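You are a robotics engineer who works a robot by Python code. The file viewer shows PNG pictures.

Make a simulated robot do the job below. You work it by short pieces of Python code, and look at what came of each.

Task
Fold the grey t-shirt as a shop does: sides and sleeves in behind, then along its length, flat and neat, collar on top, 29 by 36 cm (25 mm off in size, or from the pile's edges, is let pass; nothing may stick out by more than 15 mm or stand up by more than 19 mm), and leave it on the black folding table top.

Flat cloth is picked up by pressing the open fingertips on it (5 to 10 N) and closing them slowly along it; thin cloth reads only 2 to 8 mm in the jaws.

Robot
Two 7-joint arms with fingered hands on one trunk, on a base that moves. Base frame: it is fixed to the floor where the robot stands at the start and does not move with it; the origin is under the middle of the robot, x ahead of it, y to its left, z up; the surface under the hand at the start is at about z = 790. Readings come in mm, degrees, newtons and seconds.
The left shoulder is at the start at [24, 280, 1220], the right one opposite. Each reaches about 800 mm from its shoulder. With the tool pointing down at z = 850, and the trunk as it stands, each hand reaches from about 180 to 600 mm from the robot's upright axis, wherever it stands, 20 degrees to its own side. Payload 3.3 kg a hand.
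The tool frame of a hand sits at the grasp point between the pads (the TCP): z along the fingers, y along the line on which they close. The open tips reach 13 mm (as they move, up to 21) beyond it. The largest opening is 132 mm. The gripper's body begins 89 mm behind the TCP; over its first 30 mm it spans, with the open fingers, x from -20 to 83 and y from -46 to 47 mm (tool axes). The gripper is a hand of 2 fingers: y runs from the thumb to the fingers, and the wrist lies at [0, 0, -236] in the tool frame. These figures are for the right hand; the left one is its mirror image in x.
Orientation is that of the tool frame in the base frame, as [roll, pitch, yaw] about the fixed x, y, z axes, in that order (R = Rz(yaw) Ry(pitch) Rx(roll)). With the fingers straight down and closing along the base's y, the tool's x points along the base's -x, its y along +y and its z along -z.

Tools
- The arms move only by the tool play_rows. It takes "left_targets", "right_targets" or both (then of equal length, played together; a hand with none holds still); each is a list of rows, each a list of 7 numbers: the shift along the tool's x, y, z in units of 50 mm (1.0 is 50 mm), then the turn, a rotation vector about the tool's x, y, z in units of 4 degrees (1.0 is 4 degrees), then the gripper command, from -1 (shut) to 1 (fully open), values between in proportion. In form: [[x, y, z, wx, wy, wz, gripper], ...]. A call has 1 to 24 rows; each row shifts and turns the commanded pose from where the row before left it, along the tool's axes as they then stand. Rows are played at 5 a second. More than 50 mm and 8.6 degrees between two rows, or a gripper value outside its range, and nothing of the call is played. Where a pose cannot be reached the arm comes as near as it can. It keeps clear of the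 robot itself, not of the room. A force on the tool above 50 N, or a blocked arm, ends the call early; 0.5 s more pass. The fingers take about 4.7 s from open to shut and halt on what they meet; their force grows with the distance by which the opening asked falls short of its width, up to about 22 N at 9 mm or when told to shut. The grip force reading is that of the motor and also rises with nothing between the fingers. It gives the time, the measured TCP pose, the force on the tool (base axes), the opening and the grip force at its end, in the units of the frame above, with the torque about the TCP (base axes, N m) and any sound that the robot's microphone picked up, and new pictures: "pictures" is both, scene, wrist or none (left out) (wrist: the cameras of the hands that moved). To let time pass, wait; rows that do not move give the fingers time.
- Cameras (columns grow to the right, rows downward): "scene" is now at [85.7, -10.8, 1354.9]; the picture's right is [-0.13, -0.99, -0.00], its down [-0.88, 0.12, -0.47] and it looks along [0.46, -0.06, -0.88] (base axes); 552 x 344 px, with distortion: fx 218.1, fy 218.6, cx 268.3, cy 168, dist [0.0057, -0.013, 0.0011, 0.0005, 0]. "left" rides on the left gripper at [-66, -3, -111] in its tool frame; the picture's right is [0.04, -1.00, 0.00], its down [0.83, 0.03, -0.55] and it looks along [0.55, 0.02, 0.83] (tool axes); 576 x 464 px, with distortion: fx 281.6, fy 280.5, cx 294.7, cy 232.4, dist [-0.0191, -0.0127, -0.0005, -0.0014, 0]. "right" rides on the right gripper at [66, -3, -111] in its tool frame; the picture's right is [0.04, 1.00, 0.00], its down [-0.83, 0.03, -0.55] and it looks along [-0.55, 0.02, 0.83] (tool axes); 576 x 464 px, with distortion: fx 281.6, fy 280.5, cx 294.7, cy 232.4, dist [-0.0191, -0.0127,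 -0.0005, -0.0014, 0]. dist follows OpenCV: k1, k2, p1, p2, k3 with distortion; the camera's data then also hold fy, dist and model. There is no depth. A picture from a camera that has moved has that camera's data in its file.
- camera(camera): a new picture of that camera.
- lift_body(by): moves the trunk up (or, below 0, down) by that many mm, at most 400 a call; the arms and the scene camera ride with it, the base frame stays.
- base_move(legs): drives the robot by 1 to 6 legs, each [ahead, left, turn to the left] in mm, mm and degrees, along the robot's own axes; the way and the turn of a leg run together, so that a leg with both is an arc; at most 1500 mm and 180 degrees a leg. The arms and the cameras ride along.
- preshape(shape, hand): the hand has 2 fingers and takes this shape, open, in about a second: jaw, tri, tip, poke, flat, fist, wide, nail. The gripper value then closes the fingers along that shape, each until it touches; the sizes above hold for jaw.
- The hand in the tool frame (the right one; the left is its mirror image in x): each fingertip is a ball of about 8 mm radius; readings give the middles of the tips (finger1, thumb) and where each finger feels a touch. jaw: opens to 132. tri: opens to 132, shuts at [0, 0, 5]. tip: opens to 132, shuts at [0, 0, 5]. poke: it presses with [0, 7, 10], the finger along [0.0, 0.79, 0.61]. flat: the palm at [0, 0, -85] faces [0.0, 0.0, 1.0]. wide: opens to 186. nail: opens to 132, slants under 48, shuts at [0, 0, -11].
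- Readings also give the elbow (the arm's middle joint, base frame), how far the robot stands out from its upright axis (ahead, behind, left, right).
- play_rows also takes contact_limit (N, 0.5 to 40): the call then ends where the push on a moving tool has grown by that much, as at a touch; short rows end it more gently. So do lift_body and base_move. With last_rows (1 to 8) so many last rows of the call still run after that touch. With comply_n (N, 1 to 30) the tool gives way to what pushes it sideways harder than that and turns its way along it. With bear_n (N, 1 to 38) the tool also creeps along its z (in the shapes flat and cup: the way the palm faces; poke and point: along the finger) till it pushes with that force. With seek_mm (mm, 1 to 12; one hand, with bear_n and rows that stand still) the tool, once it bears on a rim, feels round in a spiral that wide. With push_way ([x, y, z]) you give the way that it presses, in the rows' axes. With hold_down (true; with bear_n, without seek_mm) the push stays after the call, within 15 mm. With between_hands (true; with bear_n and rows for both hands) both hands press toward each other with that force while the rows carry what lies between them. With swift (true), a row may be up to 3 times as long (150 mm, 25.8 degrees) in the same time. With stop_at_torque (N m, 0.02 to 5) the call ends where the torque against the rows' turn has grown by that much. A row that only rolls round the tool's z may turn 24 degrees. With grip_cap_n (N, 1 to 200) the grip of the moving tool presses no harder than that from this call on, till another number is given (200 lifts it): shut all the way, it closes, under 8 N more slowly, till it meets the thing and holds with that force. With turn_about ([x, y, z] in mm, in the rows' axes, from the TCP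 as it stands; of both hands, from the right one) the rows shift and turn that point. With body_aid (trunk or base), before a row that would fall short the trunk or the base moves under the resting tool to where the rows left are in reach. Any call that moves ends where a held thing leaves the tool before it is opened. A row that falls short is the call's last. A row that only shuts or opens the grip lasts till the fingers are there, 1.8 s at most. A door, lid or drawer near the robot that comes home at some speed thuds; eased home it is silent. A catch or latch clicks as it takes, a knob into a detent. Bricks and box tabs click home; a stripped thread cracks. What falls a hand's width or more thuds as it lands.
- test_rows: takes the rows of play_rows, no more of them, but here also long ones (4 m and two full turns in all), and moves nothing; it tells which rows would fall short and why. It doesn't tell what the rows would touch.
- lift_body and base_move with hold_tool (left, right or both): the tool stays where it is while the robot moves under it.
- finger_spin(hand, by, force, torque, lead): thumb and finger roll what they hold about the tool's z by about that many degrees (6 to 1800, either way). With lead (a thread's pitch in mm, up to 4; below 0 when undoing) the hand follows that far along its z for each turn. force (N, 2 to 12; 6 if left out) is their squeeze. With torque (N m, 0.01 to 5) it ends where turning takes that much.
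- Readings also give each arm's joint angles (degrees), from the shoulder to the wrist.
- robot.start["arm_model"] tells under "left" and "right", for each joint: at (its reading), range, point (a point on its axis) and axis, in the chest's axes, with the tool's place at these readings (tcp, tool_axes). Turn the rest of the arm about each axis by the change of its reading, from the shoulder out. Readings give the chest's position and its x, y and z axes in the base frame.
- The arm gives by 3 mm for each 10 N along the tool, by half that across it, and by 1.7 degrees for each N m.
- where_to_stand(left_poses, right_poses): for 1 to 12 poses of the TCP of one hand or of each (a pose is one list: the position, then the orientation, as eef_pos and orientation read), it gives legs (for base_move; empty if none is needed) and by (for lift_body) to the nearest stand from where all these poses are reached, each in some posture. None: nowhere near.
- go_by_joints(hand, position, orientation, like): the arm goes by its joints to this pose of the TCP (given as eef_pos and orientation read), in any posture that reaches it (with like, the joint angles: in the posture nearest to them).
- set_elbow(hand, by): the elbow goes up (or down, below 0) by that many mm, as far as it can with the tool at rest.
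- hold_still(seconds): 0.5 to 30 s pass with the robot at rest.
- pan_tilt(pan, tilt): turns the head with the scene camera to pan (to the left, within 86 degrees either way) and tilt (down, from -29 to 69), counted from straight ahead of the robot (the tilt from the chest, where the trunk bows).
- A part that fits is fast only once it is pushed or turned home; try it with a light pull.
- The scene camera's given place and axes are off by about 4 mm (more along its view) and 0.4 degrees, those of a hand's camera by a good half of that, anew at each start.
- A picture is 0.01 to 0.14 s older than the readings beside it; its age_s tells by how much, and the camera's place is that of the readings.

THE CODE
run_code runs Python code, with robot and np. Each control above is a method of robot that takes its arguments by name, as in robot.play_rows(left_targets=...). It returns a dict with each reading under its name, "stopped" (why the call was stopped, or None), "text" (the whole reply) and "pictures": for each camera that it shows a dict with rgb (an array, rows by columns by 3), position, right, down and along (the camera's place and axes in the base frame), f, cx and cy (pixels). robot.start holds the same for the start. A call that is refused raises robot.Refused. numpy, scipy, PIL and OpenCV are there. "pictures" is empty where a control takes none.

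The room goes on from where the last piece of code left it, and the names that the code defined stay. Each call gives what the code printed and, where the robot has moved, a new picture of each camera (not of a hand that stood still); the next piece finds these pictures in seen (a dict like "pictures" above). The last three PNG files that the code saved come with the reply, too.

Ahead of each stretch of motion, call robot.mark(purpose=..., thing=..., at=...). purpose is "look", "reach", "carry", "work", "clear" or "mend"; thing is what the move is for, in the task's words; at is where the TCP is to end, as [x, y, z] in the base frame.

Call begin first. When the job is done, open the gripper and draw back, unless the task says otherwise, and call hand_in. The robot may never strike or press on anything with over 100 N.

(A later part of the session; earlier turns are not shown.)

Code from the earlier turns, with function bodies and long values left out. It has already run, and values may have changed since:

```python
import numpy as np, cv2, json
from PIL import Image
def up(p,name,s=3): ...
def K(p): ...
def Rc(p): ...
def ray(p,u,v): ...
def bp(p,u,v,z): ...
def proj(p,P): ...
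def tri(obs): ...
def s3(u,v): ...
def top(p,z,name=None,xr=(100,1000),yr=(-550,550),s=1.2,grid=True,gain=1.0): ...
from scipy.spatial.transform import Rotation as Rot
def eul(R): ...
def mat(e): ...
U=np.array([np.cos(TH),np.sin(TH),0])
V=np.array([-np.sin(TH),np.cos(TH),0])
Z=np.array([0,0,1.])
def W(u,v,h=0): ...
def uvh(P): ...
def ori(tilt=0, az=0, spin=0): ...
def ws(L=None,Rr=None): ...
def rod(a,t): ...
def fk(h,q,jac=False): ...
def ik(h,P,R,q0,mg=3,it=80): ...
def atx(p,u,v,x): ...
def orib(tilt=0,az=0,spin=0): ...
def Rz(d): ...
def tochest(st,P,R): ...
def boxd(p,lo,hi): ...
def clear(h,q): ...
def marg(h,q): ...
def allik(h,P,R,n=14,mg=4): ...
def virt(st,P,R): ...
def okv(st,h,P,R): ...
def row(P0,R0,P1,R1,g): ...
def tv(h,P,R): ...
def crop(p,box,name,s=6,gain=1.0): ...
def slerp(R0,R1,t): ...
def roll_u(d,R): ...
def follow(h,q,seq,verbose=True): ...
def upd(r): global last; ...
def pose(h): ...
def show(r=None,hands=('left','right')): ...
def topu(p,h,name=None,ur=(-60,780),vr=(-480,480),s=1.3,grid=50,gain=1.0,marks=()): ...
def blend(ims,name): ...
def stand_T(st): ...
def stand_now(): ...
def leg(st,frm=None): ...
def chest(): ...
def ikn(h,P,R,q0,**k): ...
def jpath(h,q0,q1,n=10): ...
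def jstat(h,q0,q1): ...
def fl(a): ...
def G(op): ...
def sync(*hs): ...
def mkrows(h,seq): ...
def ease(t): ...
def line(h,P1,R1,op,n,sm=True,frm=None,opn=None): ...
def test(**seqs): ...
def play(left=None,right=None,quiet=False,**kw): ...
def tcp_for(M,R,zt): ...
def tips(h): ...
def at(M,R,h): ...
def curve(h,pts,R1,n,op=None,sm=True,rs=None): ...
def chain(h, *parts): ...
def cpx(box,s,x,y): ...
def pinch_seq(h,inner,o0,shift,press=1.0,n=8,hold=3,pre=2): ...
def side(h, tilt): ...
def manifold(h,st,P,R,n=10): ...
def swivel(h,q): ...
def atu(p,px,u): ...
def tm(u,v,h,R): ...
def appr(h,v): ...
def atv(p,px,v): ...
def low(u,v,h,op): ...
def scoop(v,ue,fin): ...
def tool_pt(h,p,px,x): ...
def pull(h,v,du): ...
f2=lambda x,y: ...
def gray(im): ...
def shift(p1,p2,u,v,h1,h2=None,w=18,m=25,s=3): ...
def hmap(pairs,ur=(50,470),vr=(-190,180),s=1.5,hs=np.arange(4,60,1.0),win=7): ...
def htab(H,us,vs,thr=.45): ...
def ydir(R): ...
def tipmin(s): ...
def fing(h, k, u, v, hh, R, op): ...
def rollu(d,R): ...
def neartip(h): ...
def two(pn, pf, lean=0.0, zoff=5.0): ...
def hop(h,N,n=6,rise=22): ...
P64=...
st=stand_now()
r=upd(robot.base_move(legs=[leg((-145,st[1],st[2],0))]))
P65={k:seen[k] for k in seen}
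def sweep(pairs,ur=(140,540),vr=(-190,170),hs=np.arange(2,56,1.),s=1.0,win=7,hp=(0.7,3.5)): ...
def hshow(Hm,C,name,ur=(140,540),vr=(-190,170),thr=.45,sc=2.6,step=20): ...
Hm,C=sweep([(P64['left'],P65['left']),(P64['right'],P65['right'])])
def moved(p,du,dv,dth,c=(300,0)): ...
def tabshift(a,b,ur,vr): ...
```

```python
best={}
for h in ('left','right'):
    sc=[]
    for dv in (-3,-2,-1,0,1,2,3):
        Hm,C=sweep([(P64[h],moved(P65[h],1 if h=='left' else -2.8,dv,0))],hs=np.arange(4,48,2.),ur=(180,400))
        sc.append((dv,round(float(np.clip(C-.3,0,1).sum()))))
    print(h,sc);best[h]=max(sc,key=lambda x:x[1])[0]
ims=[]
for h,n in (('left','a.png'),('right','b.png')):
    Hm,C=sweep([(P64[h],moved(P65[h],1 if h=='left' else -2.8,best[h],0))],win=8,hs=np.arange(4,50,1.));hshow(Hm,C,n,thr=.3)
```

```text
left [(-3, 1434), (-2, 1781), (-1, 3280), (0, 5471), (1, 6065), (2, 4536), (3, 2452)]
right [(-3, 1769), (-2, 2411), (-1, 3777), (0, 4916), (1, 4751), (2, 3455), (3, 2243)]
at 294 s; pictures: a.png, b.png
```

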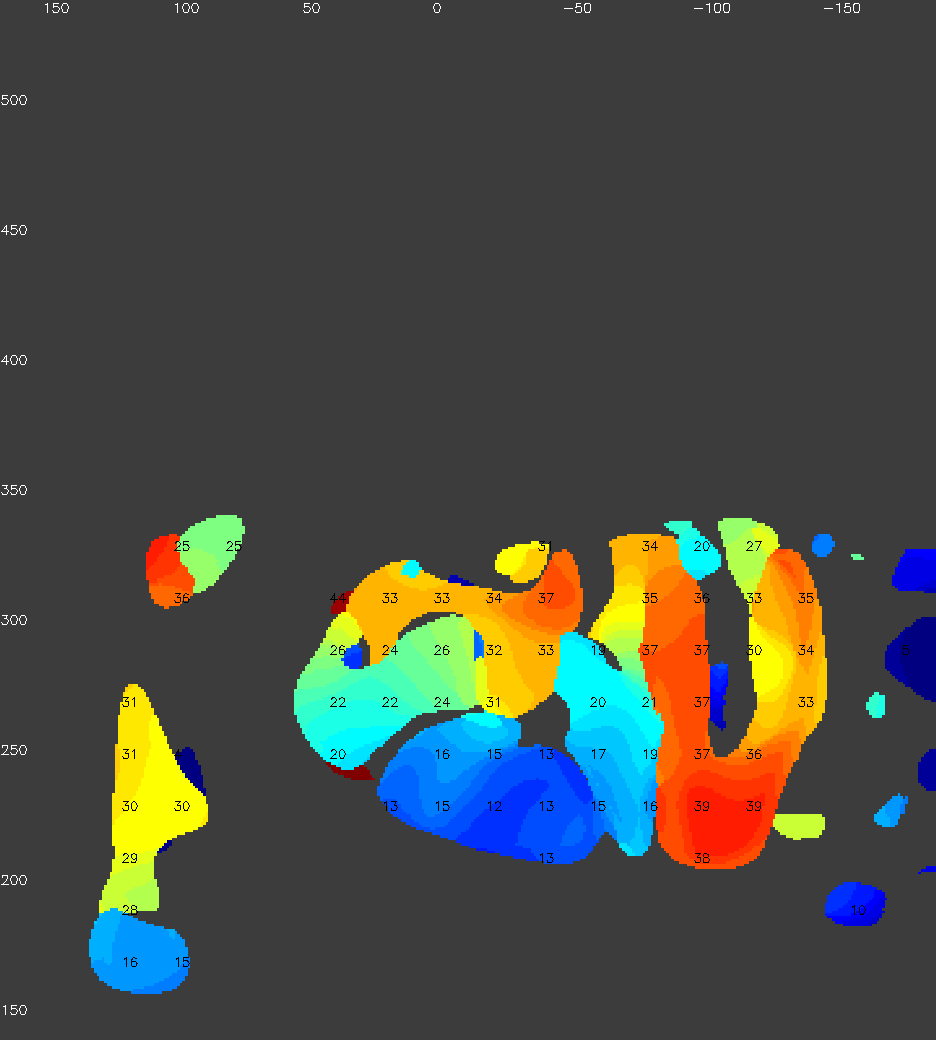

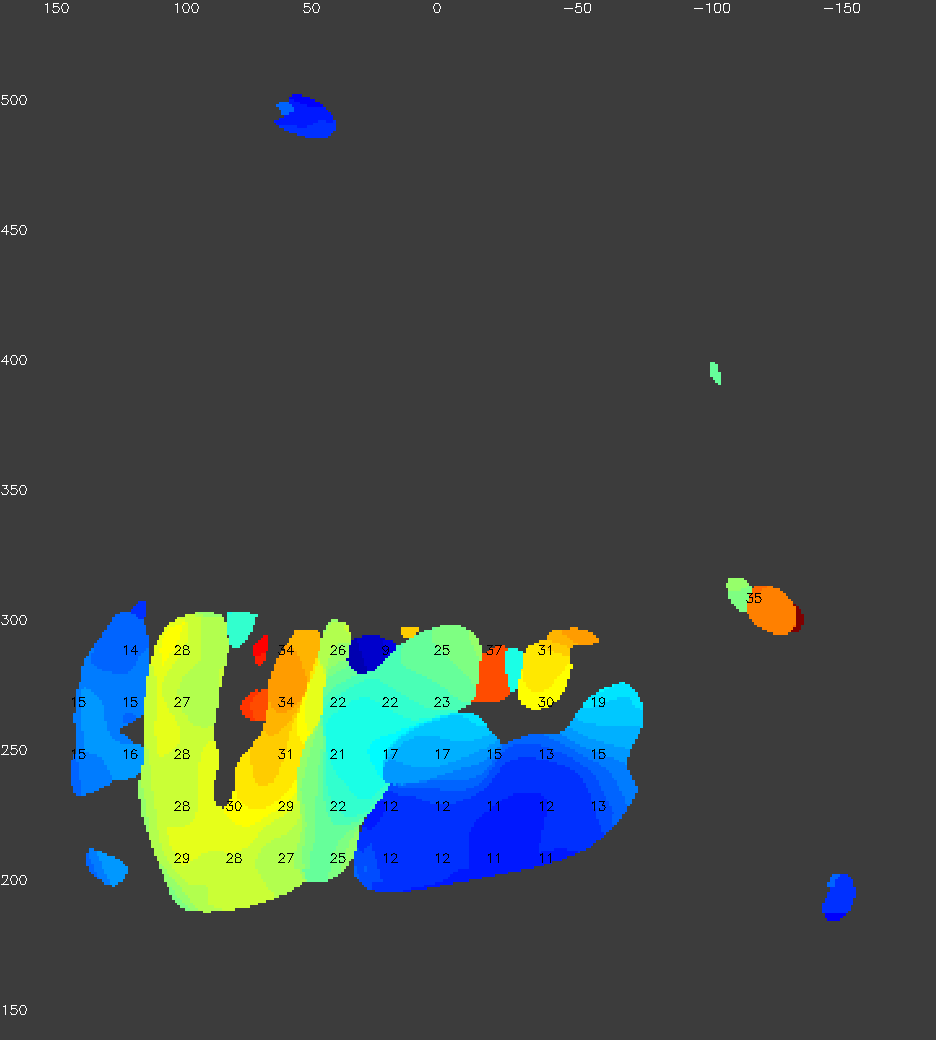

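```python
sync()
l2=two((292,116,25),(342,116,25)); r2=two((286,-142,24.5),(336,-139,24.5))
sl=line('left',*l2,5);sr=line('right',*r2,5)
rr=test(left=sl,right=sr)
def drag(N,d,n0=3,n=4,n1=1): return [N]*n0+[(N[0]+d*(i+1)/n,N[1],N[2]) for i in range(n)]+[(N[0]+d,N[1],N[2])]*n1
if 'every row' in rr['text']:
    r=play(left=sl,right=sr);print(tips('left'),tips('right'))
    r=play(left=drag(l2,V*6),right=drag(r2,-V*7),bear_n=9,pictures='both');print(tips('left'),tips('right'));P66=r['pictures']
    up(P66['left'],'a.png',2);up(P66['right'],'b.png',2);topu(P66['scene'],22,'c.png',ur=(100,580),vr=(-240,240),s=2.2,gain=1.3)
```

```text
every row is in reach
left fingertips at the last pose, as now bent (base frame): [[508.0, 70.0, 809.0], [558.0, 61.0, 810.0]]
right fingertips at the last pose, as now bent (base frame): [[455.0, -182.0, 810.0], [503.0, -188.0, 810.0]]
t 295.1 stopped None base [57.9, 28.4, -10.5] chest [78.2, 26.7, 1078.1]
  left [317.  115.6  30.6] ori [-179.9, 0.1, -100.9] F [0.3, -0.2, 1.9] open 32.9 gf 0.1 tips [[-0.6, 25.4, 4.8], [0.4, -24.8, 4.9]] q [115.7, 2.6, -119.8, 75.7, -67.2, 27.4, -17.2]
  right [ 310.5 -140.7   29.6] ori [-179.9, 0.0, -97.2] F [-0.4, -0.3, 1.3] open 32.9 gf 0.0 tips [[-0.5, 24.0, 5.0], [-0.6, -24.8, 4.9]] q [116.3, 5.8, -119.3, 80.7, -66.7, 25.6, -18.9]
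[array([291.6, 116.2,  25.8]), array([341.8, 115.2,  25.7])] [array([ 286.5, -141.8,   24.6]), array([ 335.2, -138.5,   24.7])]
t 297.0 stopped None base [57.9, 28.4, -10.5] chest [77.2, 26.9, 1078.2]
  left [316.2 121.2  25.7] ori [-179.9, 0.0, -100.8] F [0.4, -2.3, 6.7] open 32.6 gf 0.0 tips [[-0.6, 22.3, 3.8], [0.4, -24.8, 4.9]] q [115.1, 3.7, -119.9, 76.6, -66.8, 26.5, -17.4]
  right [ 311.  -145.8   23.3] ori [-179.7, 0.2, -97.3] F [0.1, 1.3, 6.5] open 32.2 gf 0.0 tips [[-0.5, 24.0, 5.0], [-0.6, -24.8, 4.9]] q [115.5, 6.8, -119.7, 81.2, -66.0, 24.5, -19.2]
[array([293.9, 121.7,  21.9]), array([341. , 120.8,  20.8])] [array([ 287. , -146.8,   18.2]), array([ 335.7, -143.7,   18.5])]
at 297 s; pictures: scene, right, left, a.png, b.png, c.png
```

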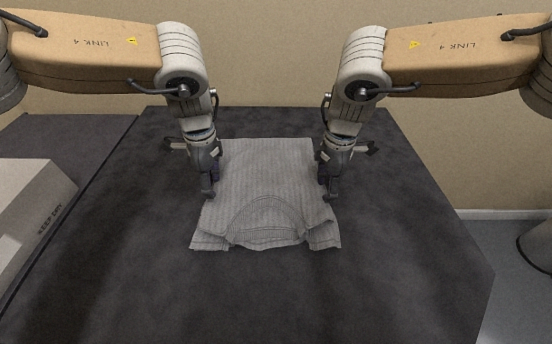

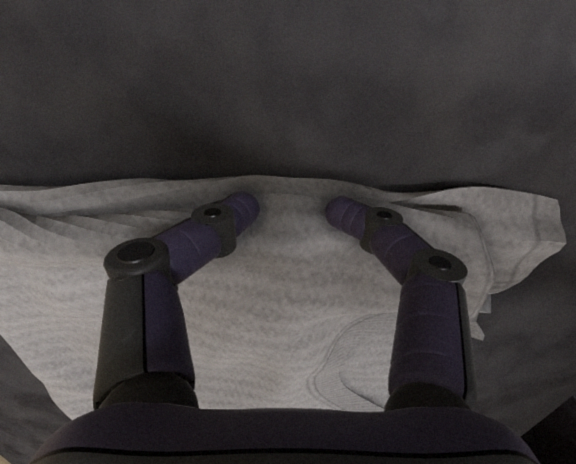

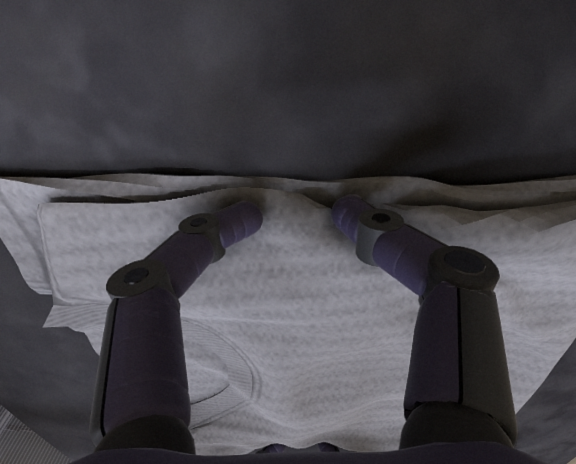

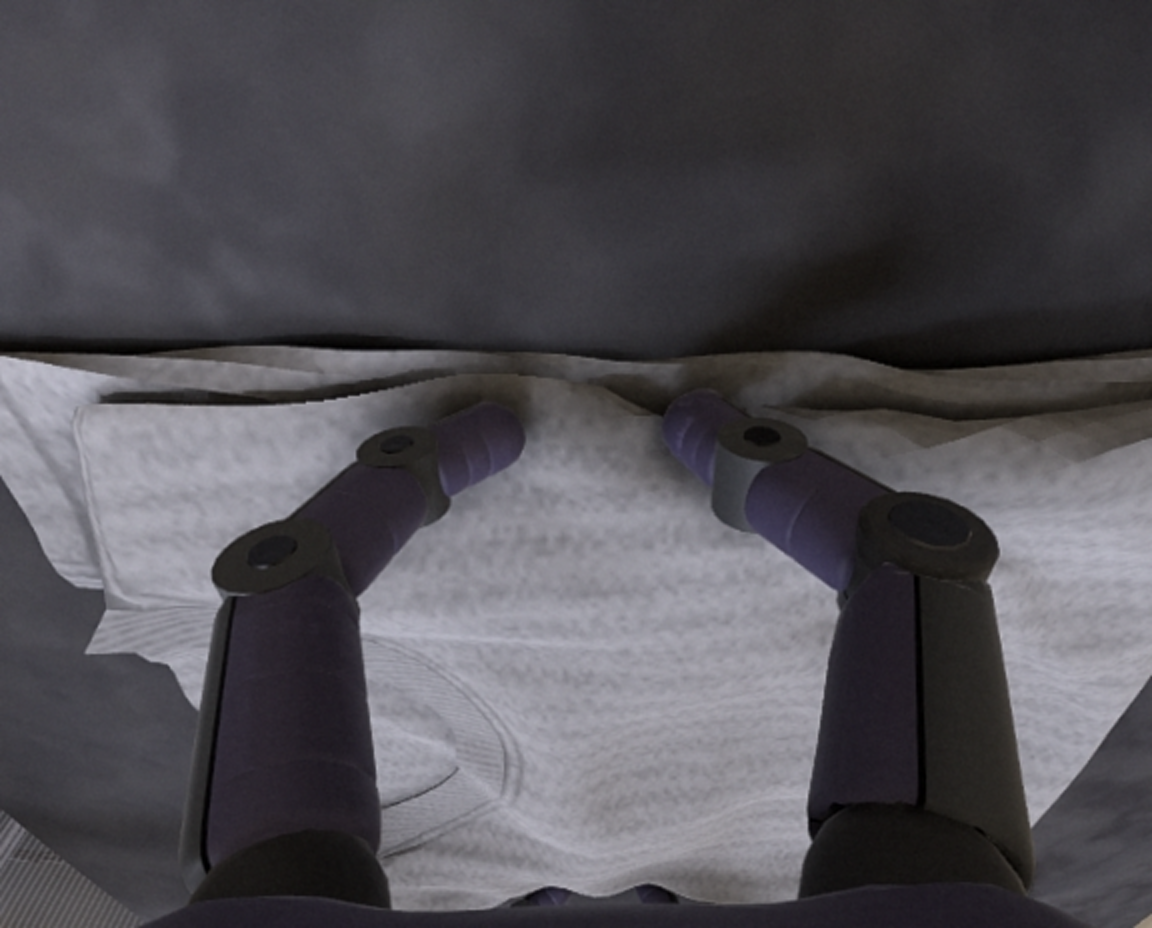

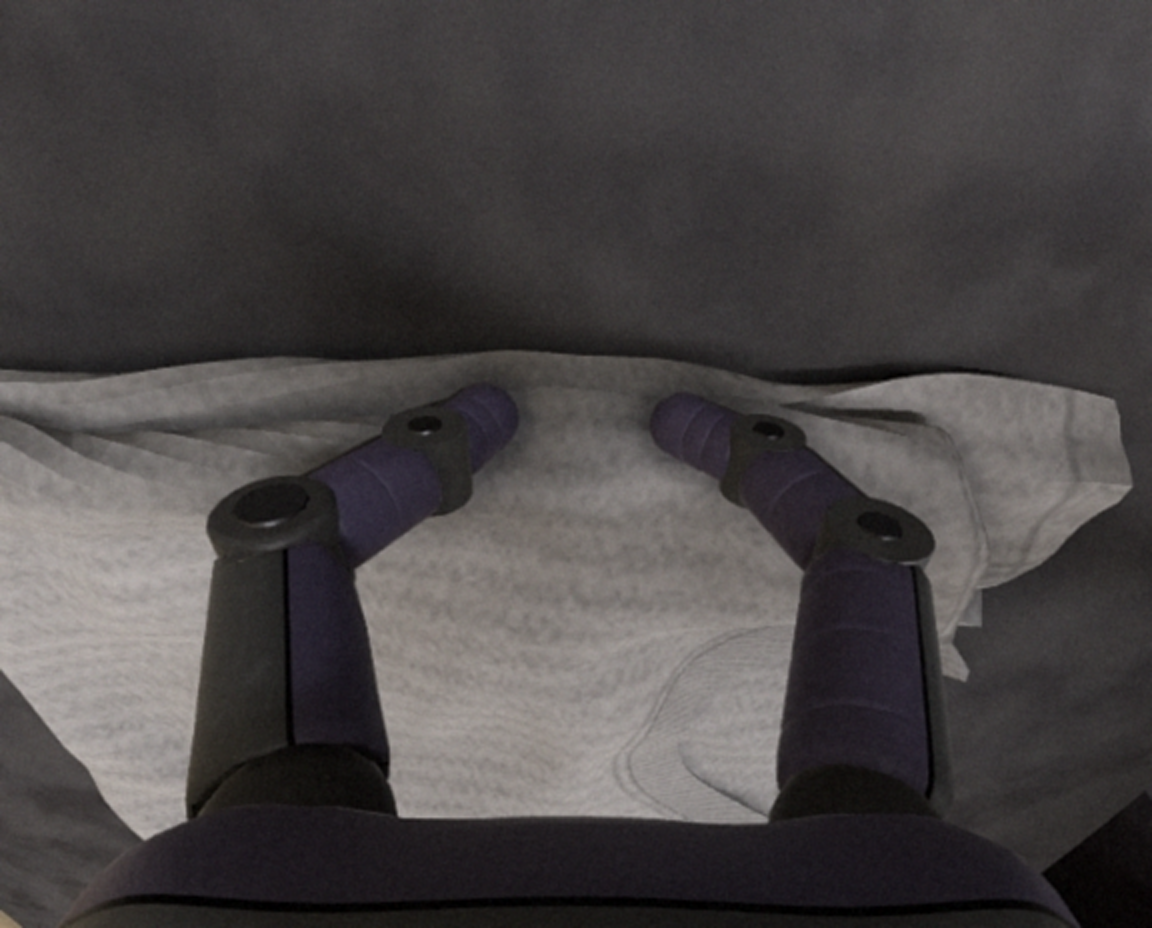

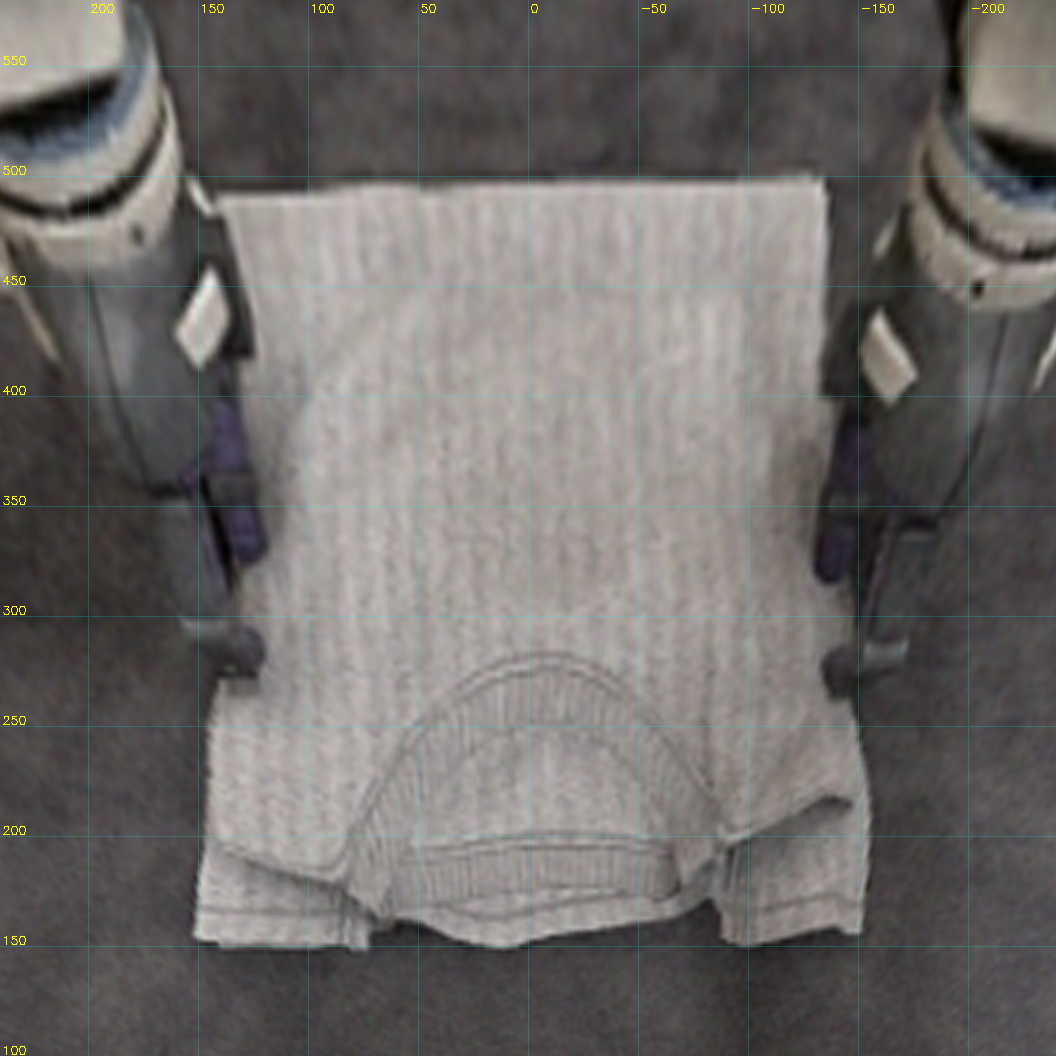

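```python
sync()
lN=two((297,122,70),(347,121,72)); rN=two((292,-146,70),(342,-143,72))
sl=hop('left',lN,4,20);sr=hop('right',rN,4,20)
rr=test(left=sl,right=sr)
if 'every row' in rr['text']:
    r=play(left=sl,right=sr,pictures='both');P67=r['pictures']
    up(P67['left'],'a.png',2);up(P67['right'],'b.png',2);topu(P67['scene'],12,'c.png',ur=(100,580),vr=(-240,240),s=2.2,gain=1.3)
```

```text
every row is in reach
left fingertips at the last pose, as now bent (base frame): [[517.0, 76.0, 852.0], [564.0, 66.0, 854.0]]
right fingertips at the last pose, as now bent (base frame): [[460.0, -188.0, 852.0], [508.0, -195.0, 854.0]]
t 298.9 stopped None base [57.9, 28.4, -10.5] chest [78.1, 26.7, 1078.1]
  left [321.7 122.5  73.4] ori [-177.8, 0.1, -101.9] F [0.4, 0.3, 0.0] open 31.9 gf 0.0 tips [[-0.1, 24.7, 5.6], [0.4, -24.8, 4.9]] q [121.1, 4.4, -118.0, 77.6, -69.9, 29.3, -18.9]
  right [ 317.  -145.8   72.9] ori [-178.0, -0.1, -97.8] F [-0.3, -0.3, -0.3] open 32.4 gf 0.0 tips [[0.2, 25.1, 6.6], [-0.6, -24.8, 4.9]] q [121.4, 7.0, -117.5, 81.1, -69.9, 28.3, -19.8]
at 299 s; pictures: scene, right, left, a.png, b.png, c.png
```

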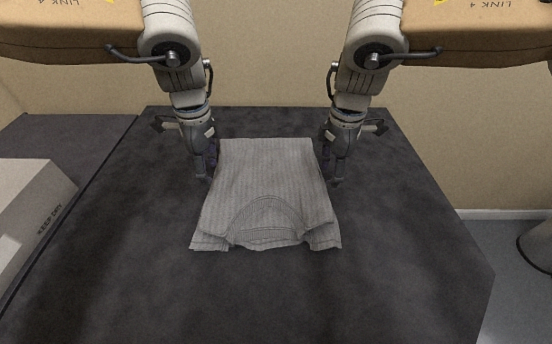

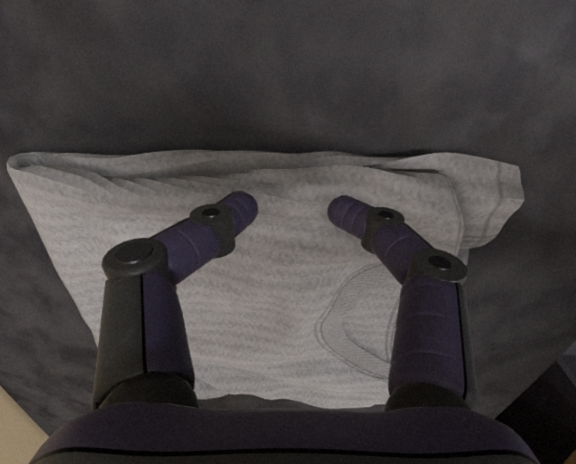

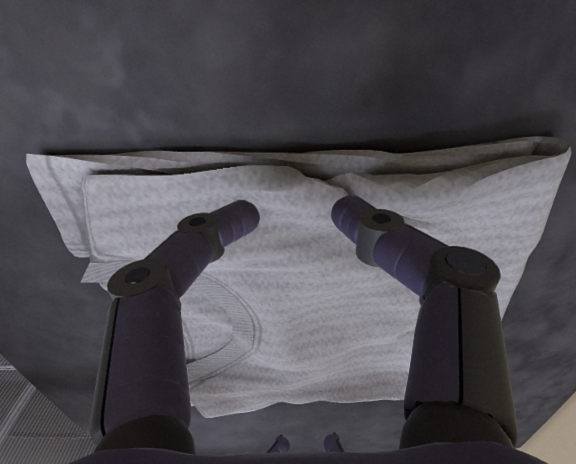

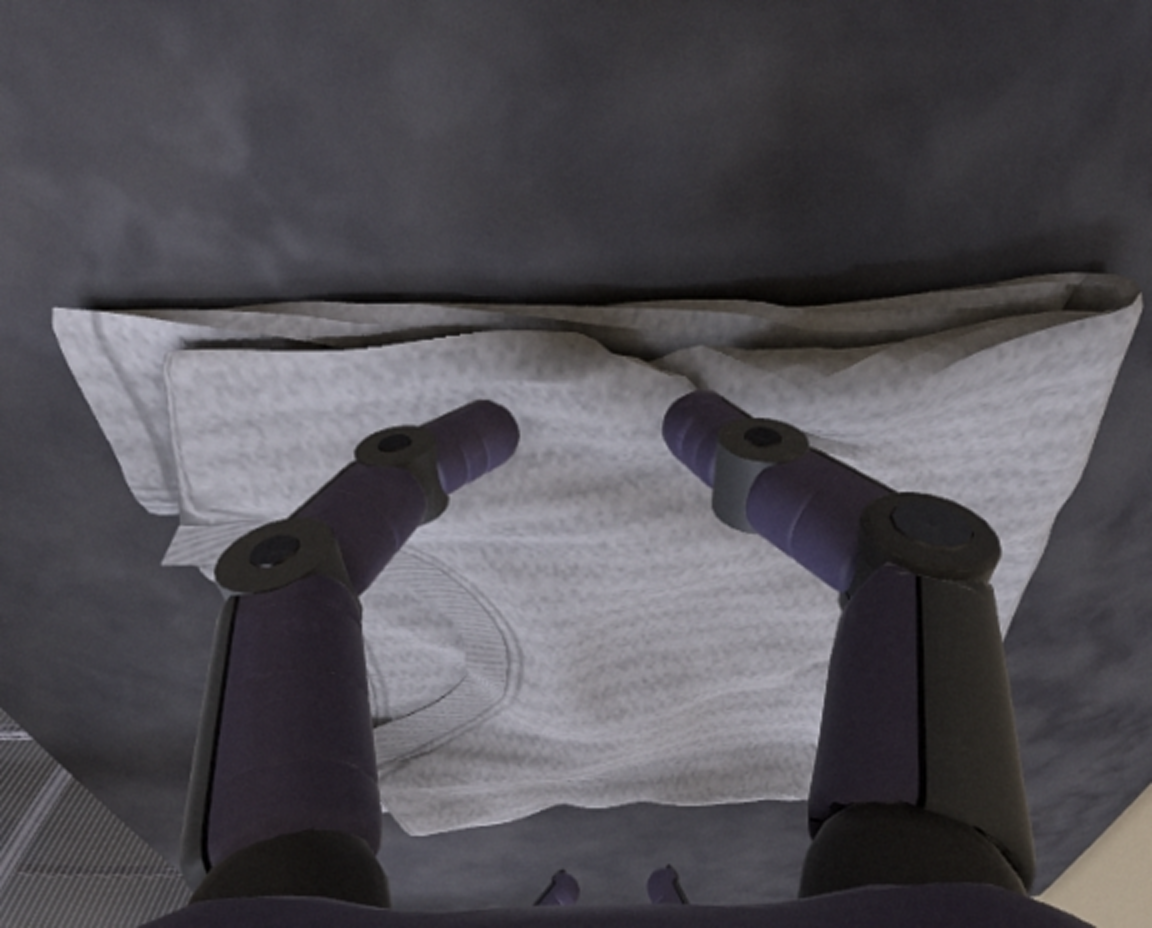

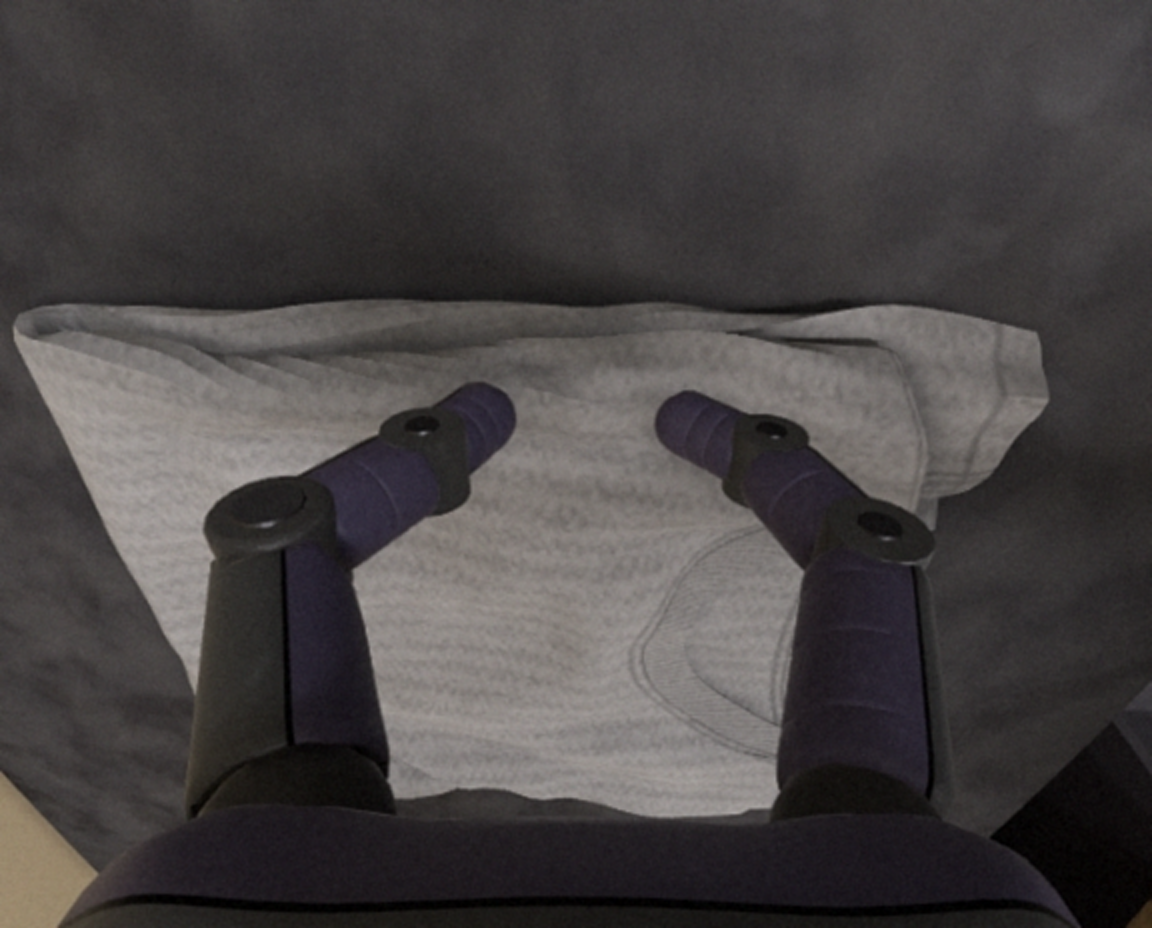

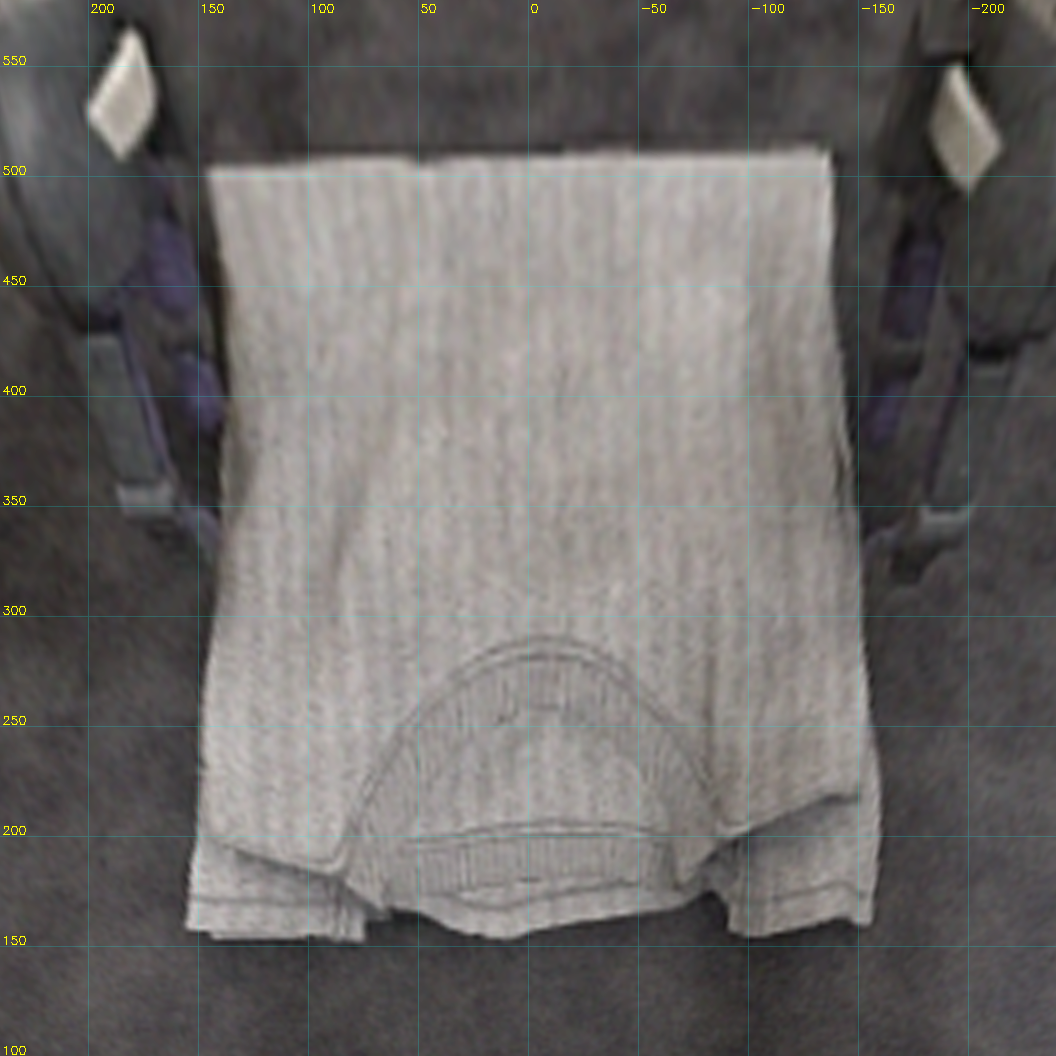

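```python
def outline(P,hs=(8,12)):
    out={}
    for h in ('left','right'):
        p=P[h];g=cv2.GaussianBlur(p['rgb'].astype(np.float32).mean(2),(0,0),.7);res=[]
        for x in range(4,572,6):
            col=g[90:260,x];d=col[2:]-col[:-2]
            idx=np.where((d>11)&(col[2:]>np.median(col[:25])+4))[0]
            if len(idx)==0: continue
            i=idx[0];j=i+np.argmax(d[i:i+3]);res.append((x,90+1+j))
        out[h]=np.array([uvh(bp(p,x,y,785+hs[1]))[:2] for x,y in res])
    return out
o=outline(P67)
for h in o: print(h,[tuple(int(round(t)) for t in x) for x in o[h][::3]])
L,Rr,S=P67['left'],P67['right'],P67['scene']
for px in [(1142,300),(1138,312),(1110,313),(1125,277),(1090,272),(1060,513),(1005,635)]:
    print('L far',px,[uvh(bp(L,*f2(*px),785+h)).round(0) for h in (10,20,30,40)])
for px in [(14,325),(17,340),(40,337),(50,305),(105,525),(185,670)]:
    print('R far',px,[uvh(bp(Rr,*f2(*px),785+h)).round(0) for h in (10,20,30,40)])
crop(L,(420,115,576,240),'a.png',7,1.1);crop(Rr,(0,125,156,250),'b.png',7,1.1)
```

```text
left [(162, 147), (173, 144), (183, 142), (194, 139), (206, 141), (217, 141), (228, 139), (240, 142), (251, 141), (261, 140), (272, 139), (283, 138), (294, 135), (305, 135), (316, 135), (327, 134), (338, 134), (350, 134), (361, 134), (372, 133), (384, 131), (396, 130), (407, 130), (419, 131), (430, 132), (442, 132), (454, 132), (465, 135), (477, 136), (490, 135), (507, 126)]
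right [(509, -136), (494, -140), (481, -142), (469, -143), (457, -143), (445, -144), (433, -144), (421, -146), (409, -149), (397, -151), (386, -153), (374, -153), (363, -154), (352, -156), (341, -156), (330, -157), (318, -157), (308, -160), (297, -161), (285, -159), (274, -160), (263, -161), (252, -162), (242, -165), (231, -168), (220, -168), (208, -168), (196, -167), (183, -165)]
L far (1142, 300) [array([511., 125.,  10.]), array([500., 129.,  20.]), array([490., 132.,  30.]), array([479., 136.,  40.])]
L far (1138, 312) [array([512., 121.,  10.]), array([501., 125.,  20.]), array([490., 128.,  30.]), array([479., 132.,  40.])]
L far (1110, 313) [array([501., 121.,  10.]), array([491., 125.,  20.]), array([481., 129.,  30.]), array([470., 132.,  40.])]
L far (1125, 277) [array([501., 133.,  10.]), array([491., 136.,  20.]), array([481., 139.,  30.]), array([470., 143.,  40.])]
L far (1090, 272) [array([488., 135.,  10.]), array([478., 138.,  20.]), array([469., 141.,  30.]), array([459., 144.,  40.])]
L far (1060, 513) [array([519.,  33.,  10.]), array([508.,  42.,  20.]), array([497.,  51.,  30.]), array([485.,  60.,  40.])]
L far (1005, 635) [array([524., -46.,  10.]), array([512., -32.,  20.]), array([501., -19.,  30.]), array([489.,  -5.,  40.])]
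R far (14, 325) [array([ 516., -131.,   10.]), array([ 504., -135.,   20.]), array([ 493., -140.,   30.]), array([ 482., -145.,   40.])]
R far (17, 340) [array([ 517., -125.,   10.]), array([ 506., -130.,   20.]), array([ 494., -135.,   30.]), array([ 483., -140.,   40.])]
R far (40, 337) [array([ 508., -127.,   10.]), array([ 497., -132.,   20.]), array([ 486., -137.,   30.]), array([ 475., -142.,   40.])]
R far (50, 305) [array([ 499., -139.,   10.]), array([ 489., -143.,   20.]), array([ 478., -148.,   30.]), array([ 468., -152.,   40.])]
R far (105, 525) [array([516., -42.,  10.]), array([505., -52.,  20.]), array([494., -62.,  30.]), array([482., -71.,  40.])]
R far (185, 670) [array([511.,  56.,  10.]), array([500.,  40.,  20.]), array([489.,  25.,  30.]), array([478.,   9.,  40.])]
at 299 s; pictures: a.png, b.png
```

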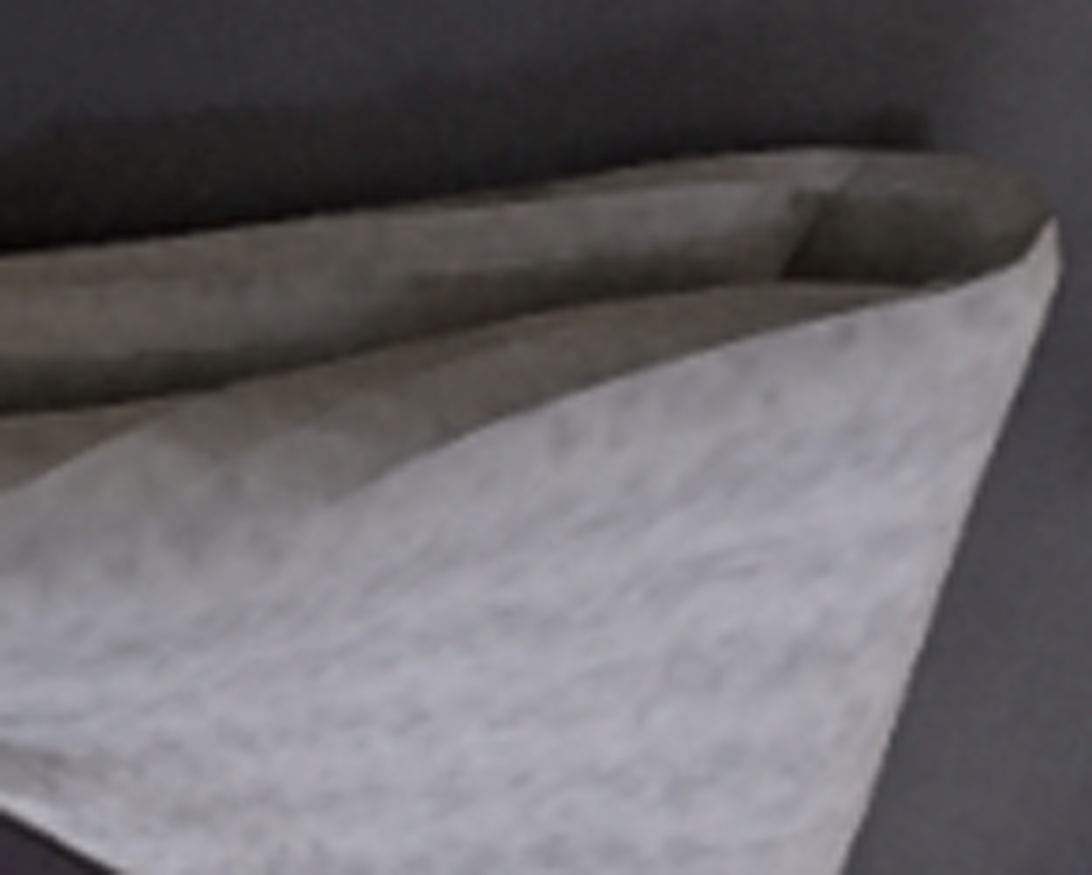

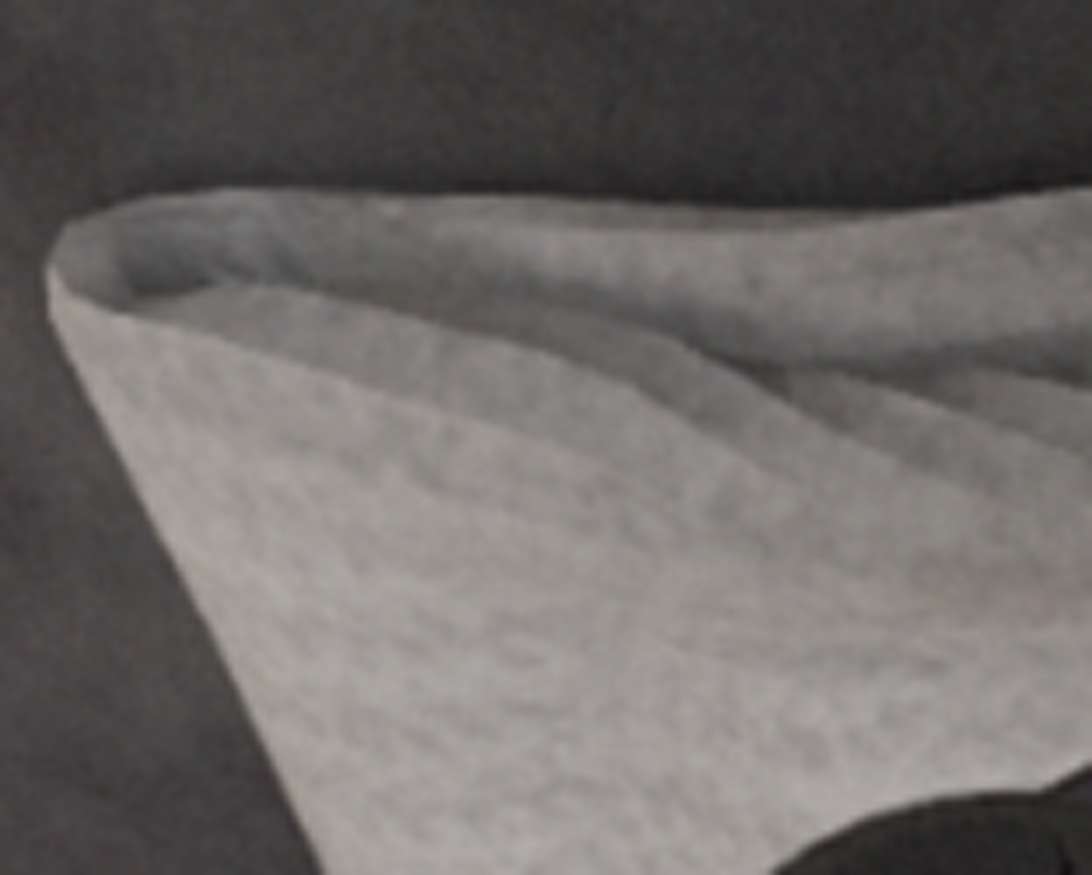

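```python
sync()
robot.mark(purpose='work',thing='grey t-shirt: press the side folds flat',at=fl(W(415,118,28)))
for dz in (2,4,6,8):
    l1=two((392,118,60),(440,119,60+dz)); r1=two((388,-135,60),(436,-130,60+dz))
    l2=two((392,118,25),(440,119,25+dz)); r2=two((388,-135,24),(436,-130,24+dz))
    sl=chain('left',(*l1,4,True),(*l2,4,True));sr=chain('right',(*r1,4,True),(*r2,4,True))
    rr=test(left=sl+drag(l2,V*5-Z*4),right=sr+drag(r2,-V*5-Z*4))
    if 'every row' in rr['text']: break
print(dz)
```

```text
left hand would fall short: row 4 (row 4: joint 3 at its end (1 is at the shoulder); short by 16.0 mm and 0.0 degrees; another posture of the arm reaches the last pose; with body_aid the robot looks for a place from which the rows are in reach)
right hand would fall short: row 4 (row 4: joint 3 at its end (1 is at the shoulder); short by 9.0 mm and 0.0 degrees; another posture of the arm reaches the last pose; with body_aid the robot looks for a place from which the rows are in reach)
left fingertips at the last pose, as now bent (base frame): [[608.0, 58.0, 805.0], [657.0, 49.0, 808.0]]
right fingertips at the last pose, as now bent (base frame): [[553.0, -198.0, 804.0], [603.0, -203.0, 807.0]]
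every row is in reach
left fingertips at the last pose, as now bent (base frame): [[608.0, 58.0, 804.0], [657.0, 49.0, 810.0]]
right fingertips at the last pose, as now bent (base frame): [[554.0, -199.0, 804.0], [603.0, -203.0, 809.0]]
4
at 299 s; pictures: scene
```

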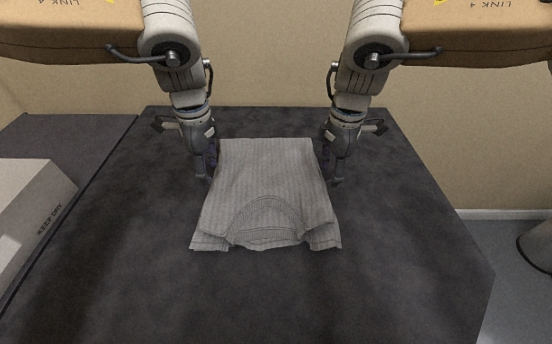

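```python
l1=two((390,118,60),(438,119,65)); r1=two((386,-135,60),(434,-130,65))
sl=chain('left',(*l1,4,True));sr=chain('right',(*r1,4,True))
r=play(left=sl,right=sr,pictures='both');P68=r['pictures']
for h,n in (('left','a.png'),('right','b.png')):
    Hm,C=sweep([(P67[h],P68[h])],win=8,hs=np.arange(4,52,1.));hshow(Hm,C,n,thr=.27)
blend([cv2.resize(P68[h]['rgb'],None,fx=1.4,fy=1.4,interpolation=cv2.INTER_CUBIC) for h in ('left','right')],'c.png')
```

```text
t 300.9 stopped None base [57.9, 28.4, -10.5] chest [78.7, 26.6, 1078.1]
  left [414.  117.3  67.5] ori [-174.0, 0.0, -99.9] F [0.1, 0.0, 0.2] open 31.2 gf 0.1 tips [[-0.2, 23.9, 6.0], [0.4, -24.8, 4.9]] q [113.4, -13.7, -140.1, 36.5, -63.8, 49.3, -32.9]
  right [ 409.  -131.8   67.3] ori [-174.0, -0.1, -94.9] F [-0.5, -0.3, -0.2] open 30.7 gf 0.0 tips [[0.0, 24.2, 5.8], [-0.4, -24.1, 5.7]] q [115.0, -9.9, -135.0, 43.1, -64.2, 44.0, -38.0]
at 301 s; pictures: scene, right, left, a.png, b.png, c.png
```

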